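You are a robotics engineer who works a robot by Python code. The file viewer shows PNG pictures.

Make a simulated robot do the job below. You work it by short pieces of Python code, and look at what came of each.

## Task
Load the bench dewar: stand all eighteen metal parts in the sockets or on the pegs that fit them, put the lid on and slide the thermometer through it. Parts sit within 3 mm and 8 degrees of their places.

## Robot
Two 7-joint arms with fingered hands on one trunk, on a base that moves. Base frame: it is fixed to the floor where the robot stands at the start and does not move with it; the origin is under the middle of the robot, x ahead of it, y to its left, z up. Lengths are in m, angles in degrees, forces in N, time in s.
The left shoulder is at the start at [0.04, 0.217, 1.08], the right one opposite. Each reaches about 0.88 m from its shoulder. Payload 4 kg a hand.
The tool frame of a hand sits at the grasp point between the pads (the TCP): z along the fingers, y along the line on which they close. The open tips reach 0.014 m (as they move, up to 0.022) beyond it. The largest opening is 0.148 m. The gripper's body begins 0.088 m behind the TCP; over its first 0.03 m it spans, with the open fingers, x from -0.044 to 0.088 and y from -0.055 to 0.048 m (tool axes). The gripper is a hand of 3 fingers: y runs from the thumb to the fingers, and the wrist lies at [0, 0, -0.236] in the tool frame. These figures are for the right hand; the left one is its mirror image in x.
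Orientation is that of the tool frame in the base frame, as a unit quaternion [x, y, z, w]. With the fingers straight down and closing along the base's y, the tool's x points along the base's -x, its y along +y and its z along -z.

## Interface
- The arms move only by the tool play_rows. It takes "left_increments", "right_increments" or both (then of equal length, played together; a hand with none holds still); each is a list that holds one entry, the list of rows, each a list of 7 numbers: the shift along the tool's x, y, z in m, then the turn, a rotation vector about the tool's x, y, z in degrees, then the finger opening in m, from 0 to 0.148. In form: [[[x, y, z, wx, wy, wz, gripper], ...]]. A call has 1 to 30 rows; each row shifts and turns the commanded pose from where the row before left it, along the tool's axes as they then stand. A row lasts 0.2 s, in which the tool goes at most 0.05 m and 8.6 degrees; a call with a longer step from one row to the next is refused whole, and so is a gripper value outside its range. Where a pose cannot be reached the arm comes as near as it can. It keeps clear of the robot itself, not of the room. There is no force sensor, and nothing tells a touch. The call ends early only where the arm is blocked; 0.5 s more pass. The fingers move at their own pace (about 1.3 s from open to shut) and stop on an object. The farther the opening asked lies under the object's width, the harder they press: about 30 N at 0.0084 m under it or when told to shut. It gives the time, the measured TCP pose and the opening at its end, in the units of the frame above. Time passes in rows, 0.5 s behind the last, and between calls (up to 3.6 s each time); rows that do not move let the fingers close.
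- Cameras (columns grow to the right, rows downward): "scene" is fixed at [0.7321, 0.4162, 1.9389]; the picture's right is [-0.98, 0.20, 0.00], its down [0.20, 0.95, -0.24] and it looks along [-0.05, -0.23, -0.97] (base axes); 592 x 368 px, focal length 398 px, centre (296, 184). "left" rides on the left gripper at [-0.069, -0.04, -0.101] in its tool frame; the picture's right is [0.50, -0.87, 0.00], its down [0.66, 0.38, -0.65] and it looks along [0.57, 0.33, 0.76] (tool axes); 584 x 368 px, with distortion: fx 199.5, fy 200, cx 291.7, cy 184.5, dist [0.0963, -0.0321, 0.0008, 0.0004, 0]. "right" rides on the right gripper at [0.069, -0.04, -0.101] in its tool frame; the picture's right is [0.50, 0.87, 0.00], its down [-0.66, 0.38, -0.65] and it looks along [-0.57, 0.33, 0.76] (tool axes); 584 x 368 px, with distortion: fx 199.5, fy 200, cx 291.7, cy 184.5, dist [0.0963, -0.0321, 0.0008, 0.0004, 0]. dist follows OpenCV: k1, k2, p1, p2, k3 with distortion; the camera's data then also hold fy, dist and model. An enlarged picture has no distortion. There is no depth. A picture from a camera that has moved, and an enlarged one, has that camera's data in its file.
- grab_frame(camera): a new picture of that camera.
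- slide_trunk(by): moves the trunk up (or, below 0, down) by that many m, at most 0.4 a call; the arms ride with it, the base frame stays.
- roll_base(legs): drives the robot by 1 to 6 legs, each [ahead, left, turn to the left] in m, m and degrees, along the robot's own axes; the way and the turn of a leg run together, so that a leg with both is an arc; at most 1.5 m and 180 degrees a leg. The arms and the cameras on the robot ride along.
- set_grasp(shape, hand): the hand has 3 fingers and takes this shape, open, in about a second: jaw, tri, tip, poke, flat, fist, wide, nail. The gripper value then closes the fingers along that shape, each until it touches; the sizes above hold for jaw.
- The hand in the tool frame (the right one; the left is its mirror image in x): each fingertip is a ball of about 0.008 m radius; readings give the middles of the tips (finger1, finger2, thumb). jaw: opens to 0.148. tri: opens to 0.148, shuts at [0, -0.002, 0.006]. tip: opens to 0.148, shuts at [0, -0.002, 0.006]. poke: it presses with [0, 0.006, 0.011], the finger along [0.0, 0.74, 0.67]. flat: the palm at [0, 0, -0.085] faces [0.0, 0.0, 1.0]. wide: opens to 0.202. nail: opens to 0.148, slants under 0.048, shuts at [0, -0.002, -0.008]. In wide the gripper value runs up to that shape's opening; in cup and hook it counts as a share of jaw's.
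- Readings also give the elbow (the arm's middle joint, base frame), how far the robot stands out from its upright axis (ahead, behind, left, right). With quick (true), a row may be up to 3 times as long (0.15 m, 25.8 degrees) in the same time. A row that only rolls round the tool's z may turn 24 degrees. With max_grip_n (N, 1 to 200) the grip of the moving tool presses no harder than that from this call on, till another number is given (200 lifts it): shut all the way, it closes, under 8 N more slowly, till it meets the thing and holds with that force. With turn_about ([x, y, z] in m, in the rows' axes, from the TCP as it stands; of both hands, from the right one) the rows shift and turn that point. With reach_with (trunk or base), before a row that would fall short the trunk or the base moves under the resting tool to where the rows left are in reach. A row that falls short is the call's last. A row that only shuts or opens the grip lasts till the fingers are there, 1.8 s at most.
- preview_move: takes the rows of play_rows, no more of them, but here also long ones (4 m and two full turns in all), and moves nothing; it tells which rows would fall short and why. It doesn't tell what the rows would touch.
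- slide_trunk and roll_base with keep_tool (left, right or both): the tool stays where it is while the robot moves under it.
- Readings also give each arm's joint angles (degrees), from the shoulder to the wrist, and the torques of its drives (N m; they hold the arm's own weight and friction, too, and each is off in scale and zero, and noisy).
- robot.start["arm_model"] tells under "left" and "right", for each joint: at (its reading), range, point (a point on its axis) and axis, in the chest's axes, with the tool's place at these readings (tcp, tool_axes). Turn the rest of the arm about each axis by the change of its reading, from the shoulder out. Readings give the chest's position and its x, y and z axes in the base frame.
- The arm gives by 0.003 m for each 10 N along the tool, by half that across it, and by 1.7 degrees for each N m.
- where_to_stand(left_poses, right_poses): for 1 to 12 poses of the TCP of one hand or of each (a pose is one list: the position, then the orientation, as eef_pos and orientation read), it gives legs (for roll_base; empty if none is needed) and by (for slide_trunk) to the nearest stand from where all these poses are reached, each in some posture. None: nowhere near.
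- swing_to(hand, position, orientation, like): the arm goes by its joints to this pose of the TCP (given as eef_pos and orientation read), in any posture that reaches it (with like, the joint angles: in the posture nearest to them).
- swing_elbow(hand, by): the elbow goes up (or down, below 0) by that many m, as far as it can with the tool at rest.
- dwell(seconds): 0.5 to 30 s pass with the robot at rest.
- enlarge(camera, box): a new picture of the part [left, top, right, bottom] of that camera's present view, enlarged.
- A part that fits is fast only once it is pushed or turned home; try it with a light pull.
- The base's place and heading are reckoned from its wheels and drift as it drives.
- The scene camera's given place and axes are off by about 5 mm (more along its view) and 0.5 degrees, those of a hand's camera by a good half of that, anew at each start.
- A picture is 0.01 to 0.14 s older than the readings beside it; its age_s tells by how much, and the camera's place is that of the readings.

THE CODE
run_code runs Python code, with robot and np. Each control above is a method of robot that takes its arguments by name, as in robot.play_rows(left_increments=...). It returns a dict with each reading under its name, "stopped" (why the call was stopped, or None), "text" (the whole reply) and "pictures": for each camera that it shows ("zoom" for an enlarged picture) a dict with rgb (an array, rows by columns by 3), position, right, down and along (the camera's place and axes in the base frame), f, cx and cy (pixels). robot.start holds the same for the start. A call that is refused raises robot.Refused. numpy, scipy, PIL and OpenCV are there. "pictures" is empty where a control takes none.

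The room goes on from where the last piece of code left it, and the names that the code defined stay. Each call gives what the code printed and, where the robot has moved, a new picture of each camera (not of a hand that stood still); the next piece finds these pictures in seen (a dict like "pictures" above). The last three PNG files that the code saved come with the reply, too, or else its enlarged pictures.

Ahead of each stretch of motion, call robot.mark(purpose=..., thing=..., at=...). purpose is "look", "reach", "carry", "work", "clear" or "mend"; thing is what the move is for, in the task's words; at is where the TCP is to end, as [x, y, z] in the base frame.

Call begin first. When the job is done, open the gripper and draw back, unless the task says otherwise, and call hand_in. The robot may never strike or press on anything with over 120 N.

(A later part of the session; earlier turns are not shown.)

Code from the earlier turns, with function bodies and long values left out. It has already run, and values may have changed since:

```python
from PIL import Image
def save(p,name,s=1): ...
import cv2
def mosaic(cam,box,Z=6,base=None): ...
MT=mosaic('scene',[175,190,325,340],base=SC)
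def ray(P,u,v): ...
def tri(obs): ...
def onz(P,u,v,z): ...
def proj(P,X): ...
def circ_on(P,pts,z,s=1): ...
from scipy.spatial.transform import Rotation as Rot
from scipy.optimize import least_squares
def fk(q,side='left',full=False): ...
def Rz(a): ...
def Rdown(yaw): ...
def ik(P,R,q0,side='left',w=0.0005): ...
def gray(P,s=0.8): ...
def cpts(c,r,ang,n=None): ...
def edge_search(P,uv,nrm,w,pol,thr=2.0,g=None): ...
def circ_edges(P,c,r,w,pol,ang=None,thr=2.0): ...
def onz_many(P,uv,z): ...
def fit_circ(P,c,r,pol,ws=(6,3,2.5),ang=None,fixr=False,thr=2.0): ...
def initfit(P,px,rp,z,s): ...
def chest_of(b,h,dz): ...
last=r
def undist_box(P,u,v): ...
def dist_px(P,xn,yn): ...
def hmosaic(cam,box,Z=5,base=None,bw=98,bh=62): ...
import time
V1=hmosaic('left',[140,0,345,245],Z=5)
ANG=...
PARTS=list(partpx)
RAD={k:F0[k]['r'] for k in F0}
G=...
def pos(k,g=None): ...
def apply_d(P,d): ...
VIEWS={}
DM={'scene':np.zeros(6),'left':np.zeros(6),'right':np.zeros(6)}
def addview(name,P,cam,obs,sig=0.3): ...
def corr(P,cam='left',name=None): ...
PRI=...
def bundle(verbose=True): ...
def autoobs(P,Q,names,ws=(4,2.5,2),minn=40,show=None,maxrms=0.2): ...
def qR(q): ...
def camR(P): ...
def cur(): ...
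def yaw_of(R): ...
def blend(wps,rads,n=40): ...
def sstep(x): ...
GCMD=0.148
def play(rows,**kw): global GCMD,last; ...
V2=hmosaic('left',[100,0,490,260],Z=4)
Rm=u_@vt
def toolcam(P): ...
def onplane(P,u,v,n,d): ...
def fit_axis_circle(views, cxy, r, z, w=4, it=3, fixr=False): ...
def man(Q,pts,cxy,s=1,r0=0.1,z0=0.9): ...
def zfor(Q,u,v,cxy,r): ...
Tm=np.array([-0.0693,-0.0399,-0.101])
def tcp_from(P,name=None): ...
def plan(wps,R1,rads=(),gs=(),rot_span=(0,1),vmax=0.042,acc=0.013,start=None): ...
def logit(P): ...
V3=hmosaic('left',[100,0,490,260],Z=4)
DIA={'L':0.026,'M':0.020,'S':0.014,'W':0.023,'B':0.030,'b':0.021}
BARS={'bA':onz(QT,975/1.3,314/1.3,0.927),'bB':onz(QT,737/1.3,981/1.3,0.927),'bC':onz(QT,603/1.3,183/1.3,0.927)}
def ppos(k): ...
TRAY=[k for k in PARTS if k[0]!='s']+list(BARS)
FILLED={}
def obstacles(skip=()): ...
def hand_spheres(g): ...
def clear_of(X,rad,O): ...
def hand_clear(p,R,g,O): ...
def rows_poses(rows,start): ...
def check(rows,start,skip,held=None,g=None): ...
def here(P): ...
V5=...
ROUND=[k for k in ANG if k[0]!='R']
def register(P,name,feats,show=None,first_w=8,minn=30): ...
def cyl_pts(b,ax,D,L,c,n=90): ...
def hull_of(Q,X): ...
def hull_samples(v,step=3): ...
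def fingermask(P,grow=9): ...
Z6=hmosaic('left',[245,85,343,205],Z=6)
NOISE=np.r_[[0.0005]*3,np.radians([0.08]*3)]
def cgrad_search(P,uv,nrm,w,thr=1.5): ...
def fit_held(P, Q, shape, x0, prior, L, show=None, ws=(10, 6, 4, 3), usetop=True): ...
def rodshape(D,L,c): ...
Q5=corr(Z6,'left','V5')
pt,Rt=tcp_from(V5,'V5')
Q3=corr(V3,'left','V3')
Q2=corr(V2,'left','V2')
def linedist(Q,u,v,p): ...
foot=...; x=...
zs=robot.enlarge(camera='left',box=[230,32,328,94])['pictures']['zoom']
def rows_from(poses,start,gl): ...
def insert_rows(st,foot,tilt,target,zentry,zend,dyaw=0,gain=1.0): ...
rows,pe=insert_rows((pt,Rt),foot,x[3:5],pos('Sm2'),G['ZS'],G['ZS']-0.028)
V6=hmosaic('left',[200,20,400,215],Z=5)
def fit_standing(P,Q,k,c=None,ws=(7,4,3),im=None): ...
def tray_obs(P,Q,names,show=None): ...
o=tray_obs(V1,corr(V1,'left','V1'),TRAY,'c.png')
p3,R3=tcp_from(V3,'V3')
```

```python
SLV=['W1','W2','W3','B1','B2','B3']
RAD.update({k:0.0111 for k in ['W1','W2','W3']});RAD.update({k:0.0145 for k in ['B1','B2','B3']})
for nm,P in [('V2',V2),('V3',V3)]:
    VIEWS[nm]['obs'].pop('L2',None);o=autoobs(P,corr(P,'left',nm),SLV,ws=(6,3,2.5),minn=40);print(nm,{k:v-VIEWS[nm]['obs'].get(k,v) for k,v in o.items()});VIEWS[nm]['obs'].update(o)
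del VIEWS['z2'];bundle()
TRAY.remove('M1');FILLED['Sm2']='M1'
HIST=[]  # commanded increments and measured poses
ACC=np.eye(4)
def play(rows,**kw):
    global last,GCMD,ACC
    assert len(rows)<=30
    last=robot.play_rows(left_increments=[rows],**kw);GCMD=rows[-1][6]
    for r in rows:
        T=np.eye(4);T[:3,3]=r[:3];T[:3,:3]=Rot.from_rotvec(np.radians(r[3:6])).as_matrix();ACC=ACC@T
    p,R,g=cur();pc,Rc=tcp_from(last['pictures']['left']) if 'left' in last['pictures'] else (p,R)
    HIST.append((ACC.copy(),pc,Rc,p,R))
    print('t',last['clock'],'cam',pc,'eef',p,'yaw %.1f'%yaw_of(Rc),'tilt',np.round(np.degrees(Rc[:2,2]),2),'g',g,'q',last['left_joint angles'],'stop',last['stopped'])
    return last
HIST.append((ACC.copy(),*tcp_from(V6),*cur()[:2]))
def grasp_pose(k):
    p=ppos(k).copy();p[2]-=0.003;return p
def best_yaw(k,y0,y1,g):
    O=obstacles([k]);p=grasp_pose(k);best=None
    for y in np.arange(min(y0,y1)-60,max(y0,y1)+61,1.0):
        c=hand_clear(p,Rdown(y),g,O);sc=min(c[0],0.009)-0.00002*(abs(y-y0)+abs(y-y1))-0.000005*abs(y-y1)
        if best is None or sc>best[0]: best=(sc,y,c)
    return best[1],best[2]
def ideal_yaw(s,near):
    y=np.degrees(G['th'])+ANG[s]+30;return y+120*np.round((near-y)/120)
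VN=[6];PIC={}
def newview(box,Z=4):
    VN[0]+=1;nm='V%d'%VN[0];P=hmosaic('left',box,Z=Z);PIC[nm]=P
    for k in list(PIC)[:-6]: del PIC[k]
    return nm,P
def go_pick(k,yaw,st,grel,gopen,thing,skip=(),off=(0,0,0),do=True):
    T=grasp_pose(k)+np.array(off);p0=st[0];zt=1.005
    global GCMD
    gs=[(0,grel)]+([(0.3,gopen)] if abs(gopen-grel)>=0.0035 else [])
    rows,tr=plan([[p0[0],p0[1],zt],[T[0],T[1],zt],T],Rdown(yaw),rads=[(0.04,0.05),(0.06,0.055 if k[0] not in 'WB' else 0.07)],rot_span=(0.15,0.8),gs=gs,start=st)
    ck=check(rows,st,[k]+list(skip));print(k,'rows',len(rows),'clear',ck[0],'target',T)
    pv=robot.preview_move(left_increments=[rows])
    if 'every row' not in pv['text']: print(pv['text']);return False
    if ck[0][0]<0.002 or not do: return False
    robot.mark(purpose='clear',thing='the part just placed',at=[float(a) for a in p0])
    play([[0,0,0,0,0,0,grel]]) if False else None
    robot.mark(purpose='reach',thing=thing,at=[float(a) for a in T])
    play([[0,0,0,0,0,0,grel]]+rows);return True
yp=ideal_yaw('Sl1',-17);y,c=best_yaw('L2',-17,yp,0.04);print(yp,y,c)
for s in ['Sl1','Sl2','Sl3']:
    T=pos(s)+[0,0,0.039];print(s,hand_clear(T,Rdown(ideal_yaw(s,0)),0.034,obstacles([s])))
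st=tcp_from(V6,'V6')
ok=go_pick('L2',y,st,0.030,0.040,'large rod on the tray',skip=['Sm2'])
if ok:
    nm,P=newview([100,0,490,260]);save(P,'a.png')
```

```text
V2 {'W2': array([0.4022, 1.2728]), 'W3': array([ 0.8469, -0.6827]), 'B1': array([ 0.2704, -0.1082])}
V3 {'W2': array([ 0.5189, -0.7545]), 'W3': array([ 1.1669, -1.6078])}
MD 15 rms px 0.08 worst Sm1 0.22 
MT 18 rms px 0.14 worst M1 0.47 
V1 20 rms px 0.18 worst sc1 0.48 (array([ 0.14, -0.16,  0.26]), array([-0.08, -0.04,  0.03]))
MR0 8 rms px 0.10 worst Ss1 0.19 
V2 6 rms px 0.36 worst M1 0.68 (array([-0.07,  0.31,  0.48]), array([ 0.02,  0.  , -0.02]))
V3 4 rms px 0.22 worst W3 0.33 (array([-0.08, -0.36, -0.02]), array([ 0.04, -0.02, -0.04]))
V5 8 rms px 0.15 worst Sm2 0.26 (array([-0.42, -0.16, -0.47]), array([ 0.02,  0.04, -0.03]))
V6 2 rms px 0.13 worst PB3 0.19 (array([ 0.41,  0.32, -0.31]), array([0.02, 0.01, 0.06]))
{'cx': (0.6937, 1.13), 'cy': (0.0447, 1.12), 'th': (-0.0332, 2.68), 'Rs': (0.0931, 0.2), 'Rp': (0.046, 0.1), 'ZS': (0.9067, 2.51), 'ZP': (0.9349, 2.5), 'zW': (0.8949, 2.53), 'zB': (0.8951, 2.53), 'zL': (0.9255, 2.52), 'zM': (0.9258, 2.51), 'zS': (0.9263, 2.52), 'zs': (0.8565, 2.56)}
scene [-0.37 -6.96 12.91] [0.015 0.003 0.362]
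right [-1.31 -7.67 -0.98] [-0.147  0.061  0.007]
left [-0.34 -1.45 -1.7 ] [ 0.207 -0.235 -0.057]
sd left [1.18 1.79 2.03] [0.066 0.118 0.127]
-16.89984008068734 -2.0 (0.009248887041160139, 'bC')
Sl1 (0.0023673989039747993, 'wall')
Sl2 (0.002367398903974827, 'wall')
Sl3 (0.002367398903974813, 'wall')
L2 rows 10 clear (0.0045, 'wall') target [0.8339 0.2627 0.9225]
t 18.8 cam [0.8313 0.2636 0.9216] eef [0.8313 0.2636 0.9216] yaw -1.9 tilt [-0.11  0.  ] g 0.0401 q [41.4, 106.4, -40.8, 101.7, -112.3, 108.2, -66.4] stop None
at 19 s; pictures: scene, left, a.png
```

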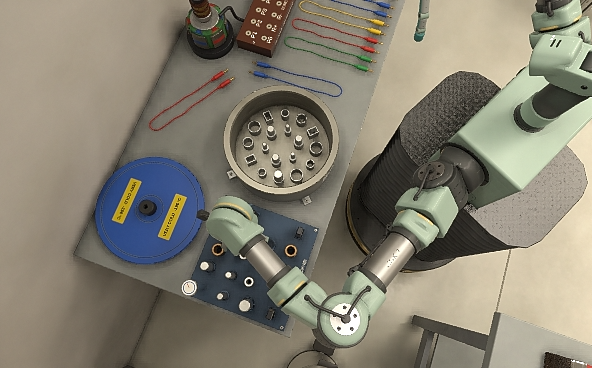

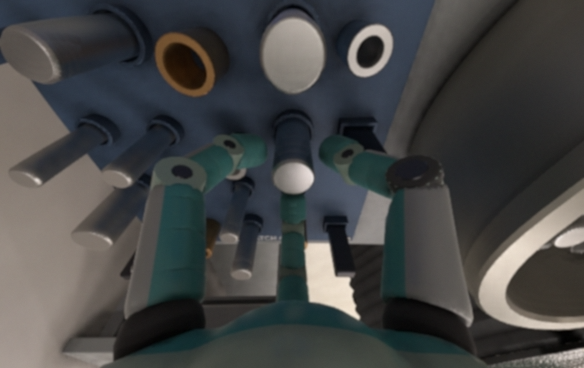

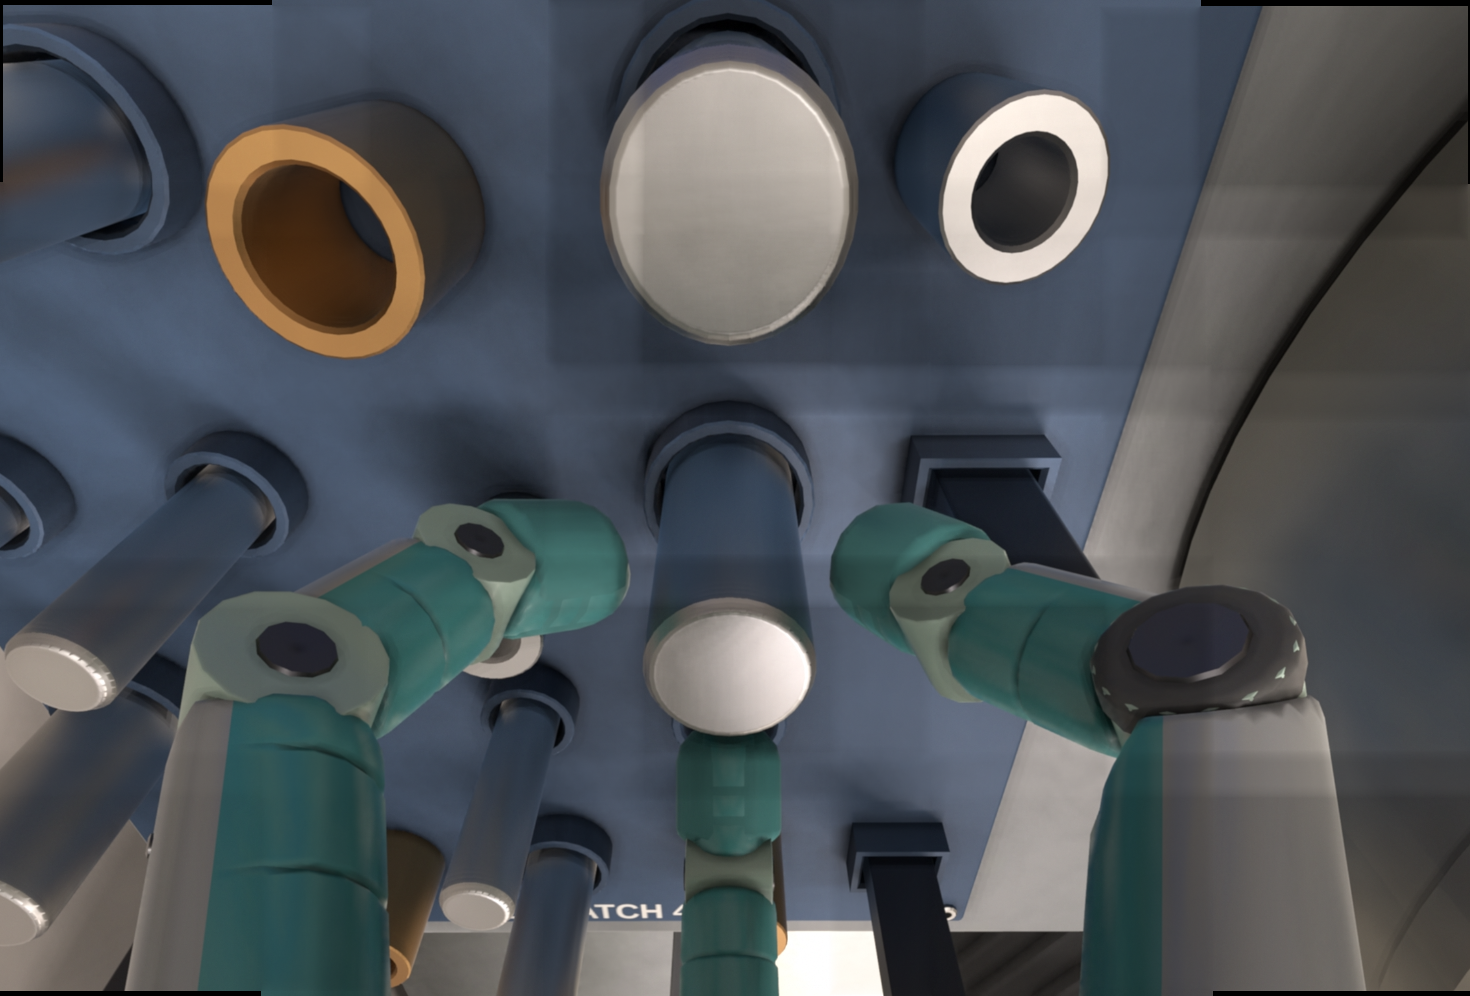

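```python
def play(rows,**kw):
    global last,GCMD,ACC
    assert len(rows)<=30
    last=robot.play_rows(left_increments=[rows],**kw);GCMD=rows[-1][6]
    for r in rows:
        T=np.eye(4);T[:3,3]=r[:3];T[:3,:3]=Rot.from_rotvec(np.radians(r[3:6])).as_matrix();ACC=ACC@T
    p,R,g=cur();pc,Rc=tcp_from(robot.grab_frame(camera='left')['pictures']['left'])
    HIST.append((ACC.copy(),pc,Rc,p,R))
    print('t',last['clock'],'cam',pc,'eef',p,'yaw %.1f'%yaw_of(Rc),'tilt',np.round(np.degrees(Rc[:2,2]),2),'g',g,'q',last['left_joint angles'],'stop',last['stopped'])
    return last
HIST[-1]=(ACC.copy(),*tcp_from(P),*cur()[:2]);print(tcp_from(P)[0])
def at_pick(nm,P,k,verbose=False):
    o=register(P,nm,[s for s in SLV if s in TRAY],first_w=12,minn=45);print(nm,list(o))
    if o:
        bundle(verbose)
        o=autoobs(P,corr(P,'left',nm),[s for s in SLV if s in TRAY],ws=(4,3,2.5),minn=45);VIEWS[nm]['obs']=o;bundle(False)
    p,R=tcp_from(P,nm);Q=corr(P,'left',nm)
    print('model top in tool',np.round(R.T@(ppos(k)-p)*1000,1),'view d',np.round(VIEWS[nm]['d'][:3]*1000,1))
    if k[0] in 'LMS':
        c=fit_standing(P,Q,k,ws=(12,7,4,3))
        if c is not None: print('seen top in tool',np.round(R.T@(c-p)*1000,1),'foot',np.round(R.T@(c-[0,0,0.07]-p)*1000,1))
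    return p,R
st=at_pick(nm,P,'L2',True)
```

```text
[0.8325 0.2622 0.9234]
V7 ['W1', 'B3']
MD 15 rms px 0.08 worst Sm1 0.22 
MT 18 rms px 0.14 worst M1 0.48 
V1 20 rms px 0.18 worst sc1 0.52 (array([0.09, 0.02, 0.37]), array([-0.08, -0.04,  0.03]))
MR0 8 rms px 0.11 worst Ss1 0.22 
V2 6 rms px 0.34 worst M1 0.62 (array([0.1 , 0.15, 0.17]), array([ 0.04,  0.01, -0.02]))
V3 4 rms px 0.23 worst W3 0.39 (array([ 0.02, -0.5 , -0.3 ]), array([ 0.04, -0.02, -0.04]))
V5 8 rms px 0.15 worst Sm2 0.26 (array([-0.25, -0.18, -0.63]), array([ 0.02,  0.05, -0.03]))
V6 2 rms px 0.14 worst PB3 0.20 (array([ 0.59,  0.31, -0.46]), array([0.02, 0.01, 0.07]))
V7 2 rms px 0.05 worst W1 0.10 (array([-0.57,  0.13,  0.76]), array([-0.03, -0.03, -0.01]))
{'cx': (0.694, 1.1), 'cy': (0.0444, 1.05), 'th': (-0.0348, 2.58), 'Rs': (0.0931, 0.19), 'Rp': (0.046, 0.1), 'ZS': (0.9069, 2.5), 'ZP': (0.9352, 2.49), 'zW': (0.8953, 2.51), 'zB': (0.8954, 2.51), 'zL': (0.9259, 2.5), 'zM': (0.9261, 2.49), 'zS': (0.9266, 2.51), 'zs': (0.8569, 2.53)}
scene [-1.25 -7.08 13.  ] [0.022 0.02  0.454]
right [-1.17 -7.42 -0.8 ] [-0.165  0.003  0.077]
left [-0.47 -1.76 -2.07] [ 0.194 -0.304  0.006]
sd left [1.15 1.78 2.01] [0.065 0.114 0.122]
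model top in tool [-2.2 -0.8 -2.9] view d [-0.6  0.1  0.8]
seen top in tool [-2.2 -0.9 -2.9] foot [-2.4 -1.  67.1]
at 19 s; pictures: none, as the robot has not moved
```

```python
HELD=[camR(Q5).T@(x[:3]+0.009*np.array([x[3],x[4],-1])-Q5['position'])]
def bundle(verbose=False):
    gk=list(G);vk=[n for n,v in VIEWS.items() if v['cam']=='left']
    g0=np.array([G[k] for k in gk])
    x0=np.r_[g0,DM['scene'],DM['right'],DM['left'],np.concatenate([VIEWS[n]['d'] for n in vk])];n=len(gk)
    base={nm:(np.array(v['P']['position']),camR(v['P']),list(v['obs']),np.array(list(v['obs'].values())).reshape(-1,2)) for nm,v in VIEWS.items()}
    def un(x):
        return dict(zip(gk,x[:n])),{'scene':x[n:n+6],'right':x[n+6:n+12],'left':x[n+12:n+18]},{v:x[n+18+6*i:n+24+6*i] for i,v in enumerate(vk)}
    rod=lambda w:cv2.Rodrigues(np.asarray(w,float))[0]
    def f(x,rep=False):
        g,dm,dv=un(x);res=[(x[:n]-g0)/0.1];Rd={c:rod(dm[c][3:]) for c in dm};PP={k:pos(k,g) for k in list(ANG)+PARTS}
        for c in dm: res.append(dm[c]/PRI[c])
        for v in dv: res.append(dv[v]/NOISE)
        for h in HELD: res.append((Tm+Rm@(dm['left'][:3]+Rd['left']@h))[:2]/0.0007)
        for nm,v in VIEWS.items():
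            p,R,ks,uv=base[nm]
            if not ks: continue
            p=p+R@dm[v['cam']][:3];R=R@Rd[v['cam']]
            if nm in dv: p=p+R@dv[nm][:3];R=R@rod(dv[nm][3:])
            X=(np.array([PP[k] for k in ks])-p)@R;P=v['P']
            e=X[:,:2]/X[:,2:]*P['f']+[P['cx'],P['cy']]-uv
            if rep: print(nm,len(e),'rms px %.2f'%np.sqrt((e**2).mean()),'' if nm not in dv else (np.round(dv[nm][:3]*1000,2),np.round(np.degrees(dv[nm][3:]),2)))
            e=e.ravel()/v['sig'];res.append(np.sign(e)*np.sqrt(8*(np.sqrt(1+e*e/4)-1)))
        return np.concatenate(res)
    s=least_squares(f,x0,x_scale=0.001,method='lm',xtol=1e-6,ftol=1e-6)
    g,dm,dv=un(s.x);G.update(g);DM.update(dm)
    for v in dv: VIEWS[v]['d']=dv[v]
    if verbose:
        f(s.x,True)
        print({k:round(float(G[k]),4) for k in gk[:13]})
        for c in dm: print(c,np.round(dm[c][:3]*1000,2),np.round(np.degrees(dm[c][3:]),3))
        print('held',[np.round((Tm+Rm@(DM['left'][:3]+rod(DM['left'][3:])@h))*1000,1) for h in HELD])
    for k,uv in BARPX.items(): BARS[k]=onz(corr(MT,'scene'),*uv,G['zM'])
BARPX={'bA':(975/1.3,314/1.3),'bB':(737/1.3,981/1.3),'bC':(603/1.3,183/1.3)}
t0=time.time();bundle(True);print(time.time()-t0)
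st=tcp_from(P,nm);print(np.round(st[1].T@(pos('L2')-st[0])*1000,1))
```

```text
MD 15 rms px 0.08 
MT 18 rms px 0.14 
V1 20 rms px 0.19 (array([ 0.29, -0.2 ,  0.42]), array([-0.07, -0.03,  0.04]))
MR0 8 rms px 0.11 
V2 6 rms px 0.33 (array([0.11, 0.09, 0.16]), array([ 0.04,  0.01, -0.02]))
V3 4 rms px 0.23 (array([ 0.11, -0.52, -0.38]), array([ 0.04, -0.02, -0.04]))
V5 8 rms px 0.15 (array([-0.37, -0.16, -0.64]), array([ 0.02,  0.04, -0.03]))
V6 2 rms px 0.15 (array([ 0.47,  0.36, -0.51]), array([0.02, 0.01, 0.06]))
V7 2 rms px 0.05 (array([-0.67,  0.2 ,  0.75]), array([-0.03, -0.04, -0.02]))
{'cx': 0.6934, 'cy': 0.0452, 'th': -0.0346, 'Rs': 0.0929, 'Rp': 0.046, 'ZS': 0.9071, 'ZP': 0.9354, 'zW': 0.8955, 'zB': 0.8956, 'zL': 0.926, 'zM': 0.9263, 'zS': 0.9268, 'zs': 0.8571}
scene [-0.5 -6.6 14.3] [0.027 0.02  0.445]
right [-0.37 -7.27 -0.31] [-0.159  0.006  0.069]
left [-0.29 -1.   -1.33] [ 0.192 -0.297  0.003]
held [array([-0.5, -0.1,  5.7])]
0.510871171951294
[-1.3 -0.5 -3. ]
at 19 s; pictures: none, as the robot has not moved
```

```python
LEN={'L':0.07,'M':0.07,'S':0.07,'b':0.07,'W':0.04,'B':0.04}
def grab_and_carry(k,s,yaw,st,thing,trim=None,gap=0.009,squeeze=0.009,force=25,gclose=None):
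    p0,R=st;pre=[]
    if trim is not None and np.linalg.norm(trim[:2])>0.0009:
        pre=[[float(trim[0]),float(trim[1]),0,0,0,0,GCMD]];p0=p0+R@np.r_[trim[:2],0]
    below=LEN[k[0]]-(ppos(k)[2]-p0[2]);gc=DIA[k[0]]-squeeze if gclose is None else gclose
    T=pos(s).copy();T[2]+=below+gap;za=G['ZS']+0.054+0.022+below
    rows,tr=plan([[p0[0],p0[1],za],[T[0],T[1],za],T],Rdown(yaw),rads=[(za-(0.93+below)+0.008,0.06),(0.04,min(0.05,za-T[2]-0.008))],rot_span=(0.2,0.82),gs=[(0,gc)],start=(p0,R))
    ck=check(rows,(p0,R),[k,s],(DIA[k[0]],below),DIA[k[0]]);print(k,s,'rows',len(rows),'clear',ck,'target',T)
    pv=robot.preview_move(left_increments=[pre+rows])
    if 'every row' not in pv['text']: print(pv['text']);return False
    if ck[0][0]<0.002 or ck[1][0]<0.005: return False
    robot.mark(purpose='carry',thing=thing,at=[float(T[0]),float(T[1]),float(G['ZS']+0.039)])
    play(pre+[[0,0,0,0,0,0,gc]]+rows,max_grip_n=force);TRAY.remove(k);return True
def visible_feats(s):
    return [k for k in ROUND if k not in FILLED]
def at_place(k,s,verbose=False,extra=[]):
    nm,P=newview([130,0,460,215])
    o=register(P,nm,visible_feats(s)+extra,first_w=8,show='a.png');print(nm,list(o));bundle(verbose)
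    Z=hmosaic('left',[243,80,341,205],Z=6);Q=corr(Z,'left',nm);pt,Rt=tcp_from(P,nm)
    print('view d',np.round(VIEWS[nm]['d'][:3]*1000,1))
    return nm,P,Z,Q,pt,Rt
def held_rod(k,s,Z,Q,pt,Rt,ch=0.002):
    L=LEN[k[0]];D=DIA[k[0]]
    def prior(y): return np.r_[y[3:5]/0.1,(Rt.T@(y[:3]-pt))[:2]/0.0006]
    x,med,ng,nt=fit_held(Z,Q,rodshape(D,L,ch),np.r_[pt+[0,0,0.003],0,0],prior,L,show='b.png',ws=(14,9,6,4,3))
    foot=x[:3]+L*np.array([x[3],x[4],-1])
    print('fit',round(med,2),ng,nt,'top in tool',np.round(Rt.T@(x[:3]-pt)*1000,1),'foot-target',np.round((foot-pos(s))*1000,1),'tilt',np.round(np.degrees(x[3:5]),2))
    return x,foot
trim=st[1].T@(pos('L2')-st[0])
if grab_and_carry('L2','Sl1',ideal_yaw('Sl1',-2),st,'large rod to its socket',trim):
    nm,P,Z,Q,pt,Rt=at_place('L2','Sl1');x,foot=held_rod('L2','Sl1',Z,Q,pt,Rt)
```

```text
L2 Sl1 rows 15 clear ((0.0117, 'bC'), (0.0183, 'R1')) target [ 0.7568 -0.0228  0.9832]
t 23.3 cam [ 0.7589 -0.0235  0.9842] eef [ 0.7589 -0.0257  0.9843] yaw -16.7 tilt [0.13 0.02] g 0.0241 q [-42.2, 130.3, 40.4, 90.4, -91.1, 97.4, -51.4] stop None
V8 ['PS3', 'PS1', 'Sm3', 'Sl1', 'Sm1']
view d [ 0.3 -0.2 -0.3]
fit 0.54 211 272 top in tool [ 1.7  1.  -3.1] foot-target [ 3.2 -0.5 10.1] tilt [ 1.72 -0.33]
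at 23 s; pictures: scene, left, a.png, b.png
```

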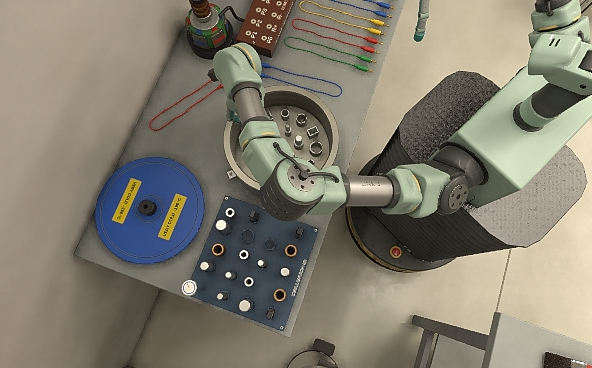

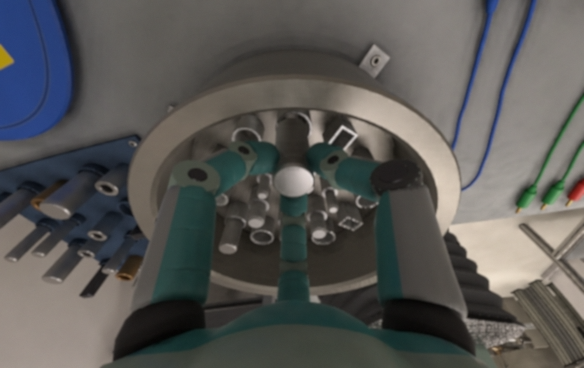

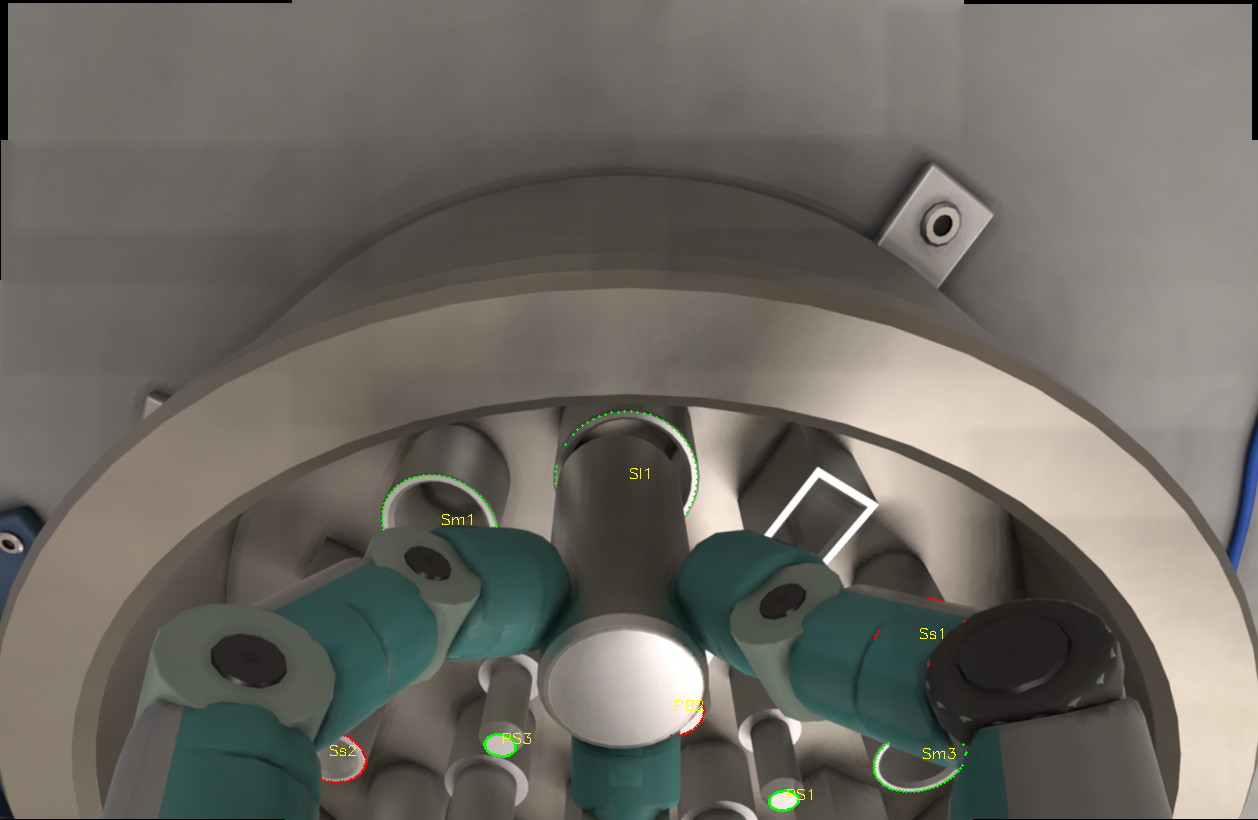

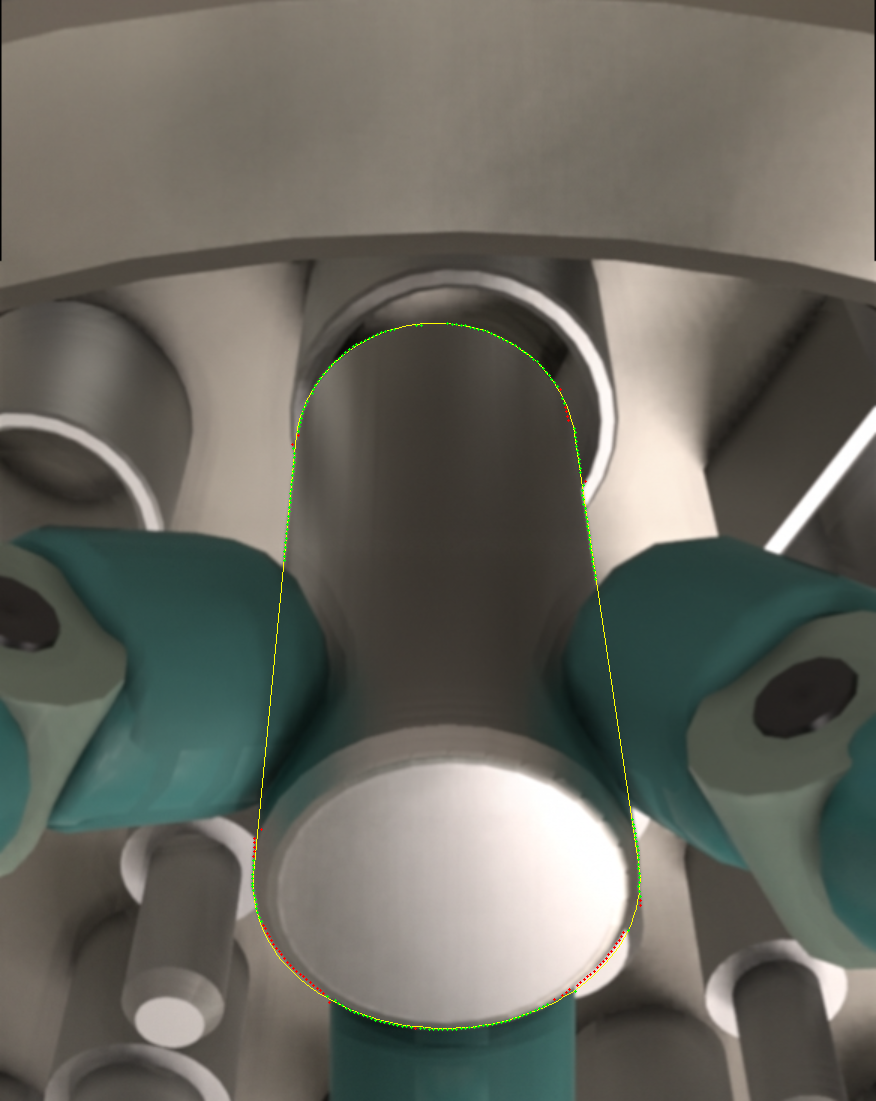

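```python
ft=np.array(last['left_fingertips']);print(ft)
def tipcentre():
    X=np.array(last['left_fingertips'])[:,:2];A=np.c_[2*X,np.ones(3)];c=np.linalg.solve(A,(X**2).sum(1));return c[:2],np.sqrt(c[2]+c[0]**2+c[1]**2)-0.008
print(tipcentre())
# flat top edge of the held rod
for rr in (0.0118,0.012,0.0122):
    f=fit_circ(Q,x[:3],rr,0,ws=(8,4,3));print(f['r'],f['rms'],f['n'],np.round(Rt.T@(f['c']-pt)*1000,1))
for D in (0.0276,0.028,0.0284):
    xx,med,ng,nt=fit_held(Z,Q,rodshape(D,0.07,0.002),x,lambda y:y[3:5]/0.1,0.07,ws=(4,3))
    print(D,med,ng,np.round(Rt.T@(xx[:3]-pt)*1000,1),np.round((xx[:3]+0.07*np.array([xx[3],xx[4],-1])-pos('Sl1'))*1000,1),np.degrees(xx[3:5]))
```

```text
[[-0.0162  0.0086  0.0045]
 [ 0.0164  0.0087  0.0052]
 [ 0.0008 -0.0188  0.0067]]
(array([ 0.0001, -0.0002]), np.float64(0.010568532282018536))
0.01237456904785365 0.10756439021631056 60 [ 1.3  0.4 -3.1]
0.01237461696478335 0.1079457938050758 60 [ 1.3  0.4 -3.1]
0.012374966261775547 0.10759540024256188 60 [ 1.3  0.4 -3.1]
0.0276 0.5093313007067195 218 [ 0.4  0.3 -4.7] [ 3.7 -1.1 11.6] [1.3397 0.0594]
0.028 0.5631467597977746 210 [ 1.7  1.  -3.1] [ 3.2 -0.5 10. ] [ 1.7346 -0.3416]
0.0284 0.5961194279537949 202 [ 3.2  1.8 -1.3] [2.7 0.1 8.3] [ 2.2676 -0.8109]
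at 23 s; pictures: none, as the robot has not moved
```

```python
DFIT={'L':0.0277,'M':0.0219,'S':0.016}
def held_rod(k,s,Z,Q,pt,Rt,ch=0.002,D=None):
    L=LEN[k[0]];D=DFIT[k[0]] if D is None else D;tc=tipcentre()[0]*0.5
    def prior(y): return np.r_[y[3:5]/0.1,((Rt.T@(y[:3]+0.009*np.array([y[3],y[4],-1])-pt))[:2]-tc)/0.0005]
    x,med,ng,nt=fit_held(Z,Q,rodshape(D,L,ch),np.r_[pt+[0,0,0.003],0,0],prior,L,show='b.png',ws=(14,9,6,4,3))
    foot=x[:3]+L*np.array([x[3],x[4],-1])
    print('fit',round(med,2),ng,nt,'tips',np.round(tc*2000,1),'top in tool',np.round(Rt.T@(x[:3]-pt)*1000,1),'foot-target',np.round((foot-pos(s))*1000,1),'tilt',np.round(np.degrees(x[3:5]),2))
    return x,foot
def seat(k,s,x,foot,pt,Rt,dyaw=0,depth=0.028):
    rows,pe=insert_rows((pt,Rt),foot,x[3:5],pos(s),pos(s)[2],pos(s)[2]-depth,dyaw)
    print('expect',pe[0],'clear',hand_clear(pe[0],pe[1],DIA[k[0]]+0.005,obstacles([s])))
    play(rows);FILLED[s]=k
    nm,P=newview([170,20,420,235],Z=4);save(P,'a.png');return nm,P
x,foot=held_rod('L2','Sl1',Z,Q,pt,Rt)
nm,P=seat('L2','Sl1',x,foot,pt,Rt)
```

```text
fit 0.54 218 272 tips [ 0.1 -0.2] top in tool [ 0.7  0.4 -4.3] foot-target [ 3.6 -1.  11.3] tilt [ 1.42 -0.03]
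expect [ 0.757  -0.0231  0.945 ] clear (0.0019516846391453794, 'wall')
t 25.5 cam [ 0.7569 -0.0206  0.944 ] eef [ 0.7559 -0.0233  0.9436] yaw -16.8 tilt [-1.29 -0.19] g 0.0241 q [-45.9, 128.4, 40.2, 92.7, -90.7, 92.2, -48.2] stop None
at 26 s; pictures: scene, left, b.png, a.png
```

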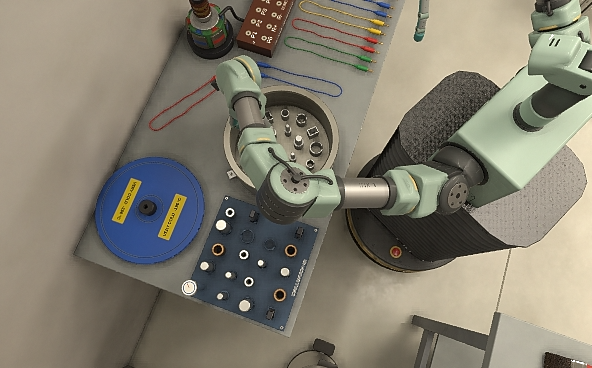

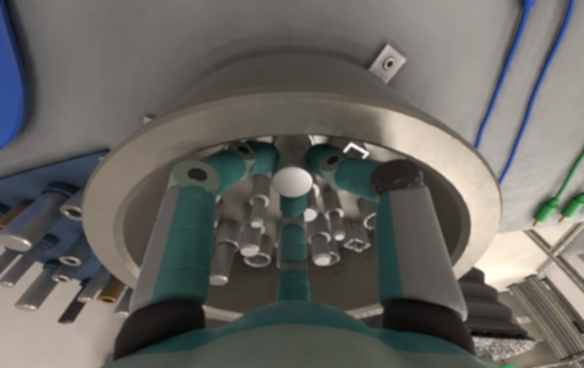

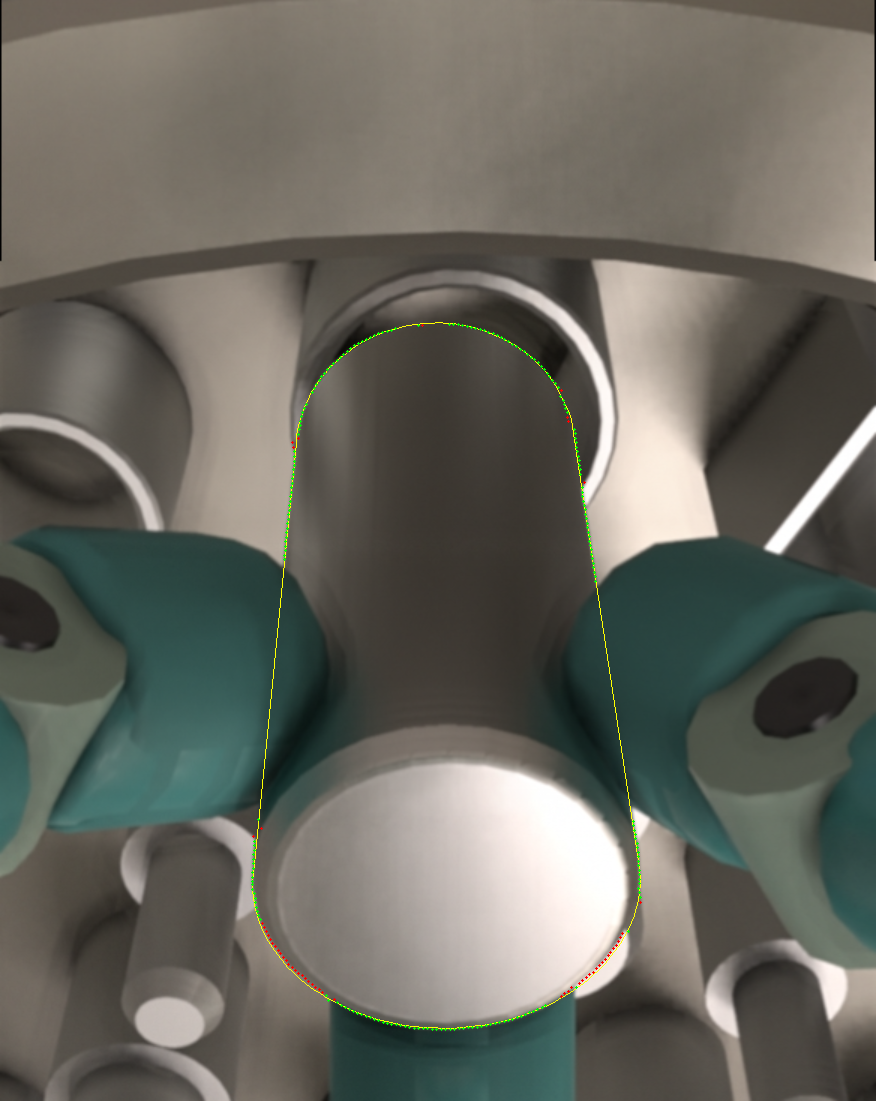

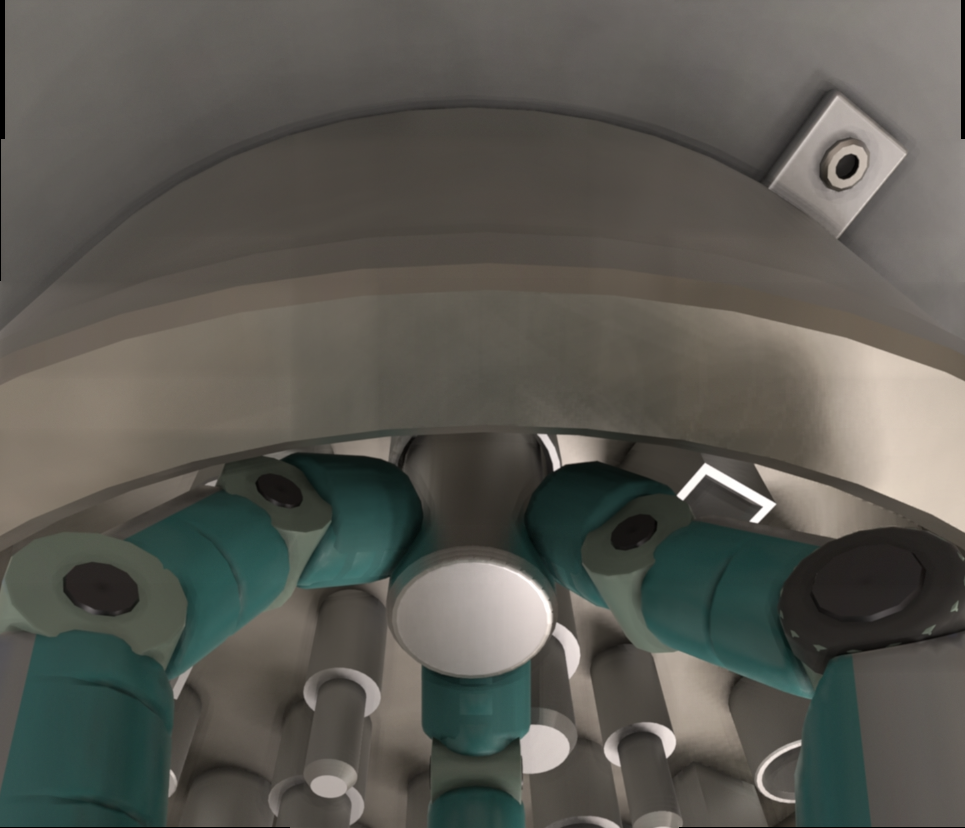

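```python
def fit_cmd(n=12,verbose=False):
    H=HIST[-n:];A0=np.linalg.inv(ACC);p0=(H[-1][1]+H[-1][3])/2;Rr=H[-1][2]
    def mk(y):
        T=np.eye(4);T[:3,:3]=Rot.from_rotvec(y[3:]).as_matrix()@Rr;T[:3,3]=p0+y[:3];return T
    def f(y,rep=False):
        T=mk(y);r=[]
        for A,pc,Rc,pe,Re in H:
            Ti=T@A0@A;er=Rot.from_matrix(Rc@Ti[:3,:3].T).as_rotvec()
            r+=[((pc+pe)/2-Ti[:3,3])/0.001,er/np.radians(0.5)]
            if rep: print(np.round(Ti[:3,3],3),'cam',np.round((pc-Ti[:3,3])*1000,1),'eef',np.round((pe-Ti[:3,3])*1000,1),'rot',np.round(np.degrees(er),2))
        return np.concatenate(r)
    s=least_squares(f,np.zeros(6),x_scale=0.001)
    if verbose: f(s.x,True)
    T=mk(s.x);return T[:3,3],T[:3,:3]
pc_,Rc_=fit_cmd(verbose=True);print(pc_,np.degrees(Rc_[:2,2]),yaw_of(Rc_))
print(register(P,nm,['PS3','Sm3','PS1'],first_w=8).keys());bundle(True);print(tcp_from(P,nm)[0])
```

```text
[0.719 0.133 0.947] cam [ 1.   0.7 -0.7] eef [ 1.2 -0.7 -0.7] rot [ 0.12 -0.09 -0.12]
[0.833 0.263 0.923] cam [-0.4 -0.5  0.9] eef [-1.6  0.9 -0.9] rot [ 0.1   0.11 -0.3 ]
[ 0.759 -0.024  0.983] cam [0.2 0.1 0.9] eef [ 0.2 -2.1  1. ] rot [ 0.17 -0.02 -0.03]
[ 0.757 -0.023  0.944] cam [ 0.2  2.1 -0. ] eef [-0.8 -0.5 -0.4] rot [-0.07 -0.01 -0.09]
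[ 0.7567 -0.0228  0.944 ] [-1.3058 -0.1237] -16.675888508895312
dict_keys(['PS3'])
MD 15 rms px 0.08 
MT 18 rms px 0.14 
V1 20 rms px 0.19 (array([ 0.13, -0.23,  0.66]), array([-0.07, -0.04,  0.03]))
MR0 8 rms px 0.13 
V2 6 rms px 0.34 (array([0.12, 0.13, 0.2 ]), array([ 0.04,  0.01, -0.02]))
V3 4 rms px 0.23 (array([ 0.15, -0.45, -0.39]), array([ 0.04, -0.02, -0.04]))
V5 8 rms px 0.14 (array([-0.57, -0.18, -0.6 ]), array([ 0.01,  0.04, -0.03]))
V6 2 rms px 0.13 (array([ 0.29,  0.38, -0.45]), array([ 0.02, -0.  ,  0.05]))
V7 2 rms px 0.05 (array([-0.71,  0.34,  0.8 ]), array([-0.04, -0.04, -0.02]))
V8 5 rms px 0.19 (array([ 0.06, -0.24, -0.38]), array([ 0.04, -0.01,  0.03]))
V9 1 rms px 0.05 (array([0.46, 0.13, 0.06]), array([-0.01,  0.04, -0.01]))
{'cx': 0.6935, 'cy': 0.0455, 'th': -0.0339, 'Rs': 0.0928, 'Rp': 0.0459, 'ZS': 0.907, 'ZP': 0.9351, 'zW': 0.8954, 'zB': 0.8955, 'zL': 0.9259, 'zM': 0.9261, 'zS': 0.9266, 'zs': 0.8571}
scene [-0.33 -6.02 15.8 ] [0.045 0.01  0.406]
right [-0.5  -7.34  0.7 ] [-0.18   0.027  0.028]
left [-0.35 -1.03 -0.89] [ 0.191 -0.261 -0.026]
held [array([-0.2, -0. ,  6. ])]
[ 0.7564 -0.0209  0.944 ]
at 26 s; pictures: none, as the robot has not moved
```

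```python
QT=corr(MT,'scene');THERM=onz(QT,110/1.3,761/1.3,0.985)[:2];print(THERM,onz(QT,209/1.3,755/1.3,0.856))
def go_pick(k,yaw,grel,gopen,thing,prev,off=(0,0,0),do=True):
    st=fit_cmd(14);T=grasp_pose(k)+np.array(off);p0=st[0];zt=1.005
    gs=[(0,grel)]+([(0.3,gopen)] if abs(gopen-grel)>=0.0035 else [])
    rows,tr=plan([[p0[0],p0[1],zt],[T[0],T[1],zt],T],Rdown(yaw),rads=[(0.04,0.05),(0.06,0.055 if k[0] not in 'WB' else 0.065)],rot_span=(0.15,0.8),gs=gs,start=st)
    ck=check(rows,st,[k,prev]);print(k,'rows',len(rows),'clear',ck[0],'target',T)
    pv=robot.preview_move(left_increments=[rows])
    if 'every row' not in pv['text']: print(pv['text']);return False
    if ck[0][0]<0.001 or not do: return False
    robot.mark(purpose='clear',thing='the part just placed',at=[float(a) for a in p0])
    play([[0,0,0,0,0,0,grel]])
    robot.mark(purpose='reach',thing=thing,at=[float(a) for a in T])
    play(rows);return True
def pick_look(k):
    nm,P=newview([100,0,490,260]);st=at_pick(nm,P,k);Image.fromarray(P['rgb']).resize((980,664)).save('a.png');return nm,P,st
yp=ideal_yaw('Sl2',0);y,c=best_yaw('L1',-17,yp,0.04);print(yp,y,c)
if go_pick('L1',y,0.033,0.040,'large rod on the tray','Sl1'):
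    nm,P,st=pick_look('L1')
```

```text
[0.9734 0.3665] [0.9741 0.366  0.856 ]
13.05762135132693 13.0 (0.018144424594159773, 'W1')
L1 rows 13 clear (0.0024, 'wall') target [0.8875 0.2291 0.9229]
t 26.8 cam [ 0.757  -0.0201  0.9438] eef [ 0.7571 -0.0221  0.9445] yaw -16.8 tilt [-1.33 -0.13] g 0.0331 q [-46.0, 128.4, 40.2, 92.5, -90.6, 92.2, -48.4] stop None
t 30.7 cam [0.8873 0.2293 0.925 ] eef [0.8869 0.2286 0.9241] yaw 12.7 tilt [-0.03  0.05] g 0.0394 q [7.7, 98.3, -3.1, 86.4, -121.3, 116.6, -60.7] stop None
V10 ['W2']
model top in tool [ 0.2 -0.8 -1. ] view d [-0.3 -0.1 -0.1]
seen top in tool [ 0.3 -0.7 -1. ] foot [ 0.3 -0.8 69. ]
at 31 s; pictures: scene, left, a.png
```

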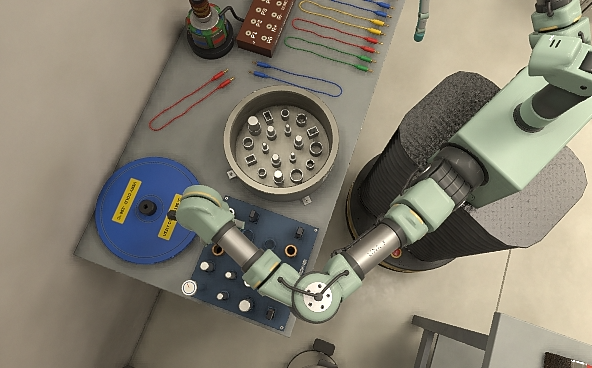

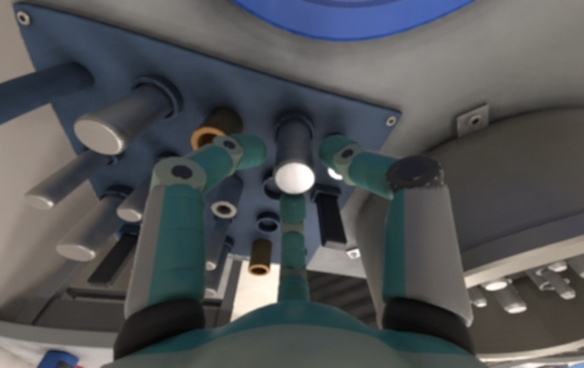

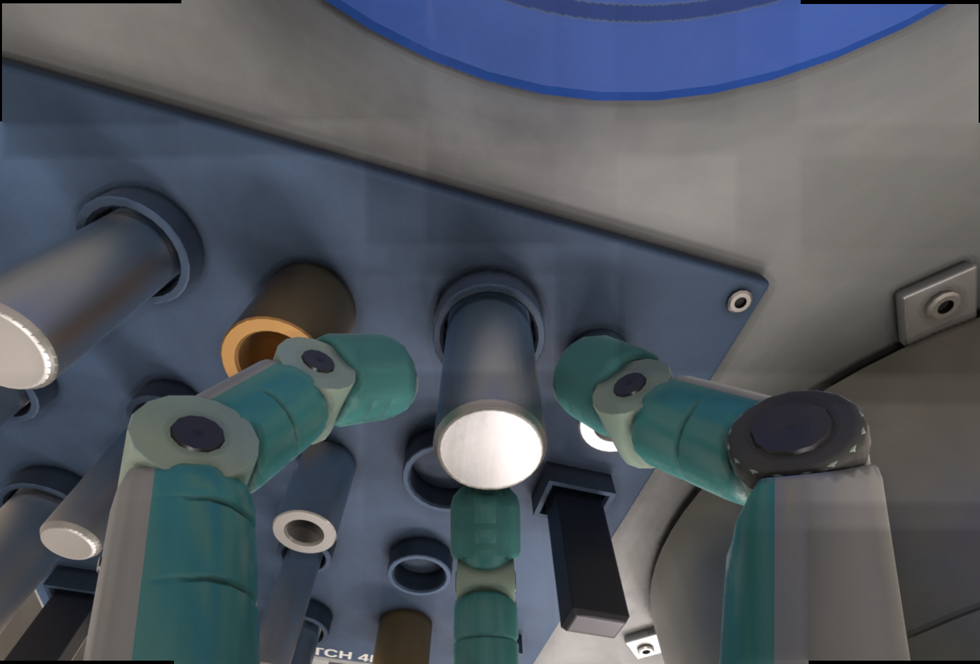

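```python
def carry_look(k,s,yaw,thing,trim=None,**kw):
    global nm,P,Z,Q,pt,Rt,x,foot
    st=fit_cmd(14)
    if grab_and_carry(k,s,yaw,st,thing,trim,**kw):
        nm,P,Z,Q,pt,Rt=at_place(k,s)
        if k[0] in 'LMS':
            x,foot=held_rod(k,s,Z,Q,pt,Rt)
            a=Image.open('a.png');b=Image.open('b.png');a=a.resize((int(a.width*700/a.height),700));b=b.resize((int(b.width*700/b.height),700))
            c=Image.new('RGB',(a.width+b.width,700));c.paste(a,(0,0));c.paste(b,(a.width,0));c.save('c.png');os.remove('a.png');os.remove('b.png')
import os
carry_look('L1','Sl2',ideal_yaw('Sl2',13),'large rod to its socket')
```

```text
L1 Sl2 rows 13 clear ((0.0195, 'W1'), (0.0159, 'Sm2')) target [0.6726 0.1357 0.9836]
t 34.7 cam [0.6727 0.1386 0.9823] eef [0.6722 0.1377 0.9819] yaw 12.7 tilt [0.04 0.02] g 0.0243 q [-8.6, 106.2, 26.9, 126.9, -105.0, 115.2, -13.1] stop None
V11 ['PB3', 'PS2', 'PB1', 'Sl2']
view d [-0.  -0.2 -0.5]
fit 0.44 240 276 tips [-1.4 -0.2] top in tool [-0.9 -0.4 -3.3] foot-target [1.9 2.5 8.9] tilt [ 0.14 -0.23]
at 35 s; pictures: scene, left, c.png
```

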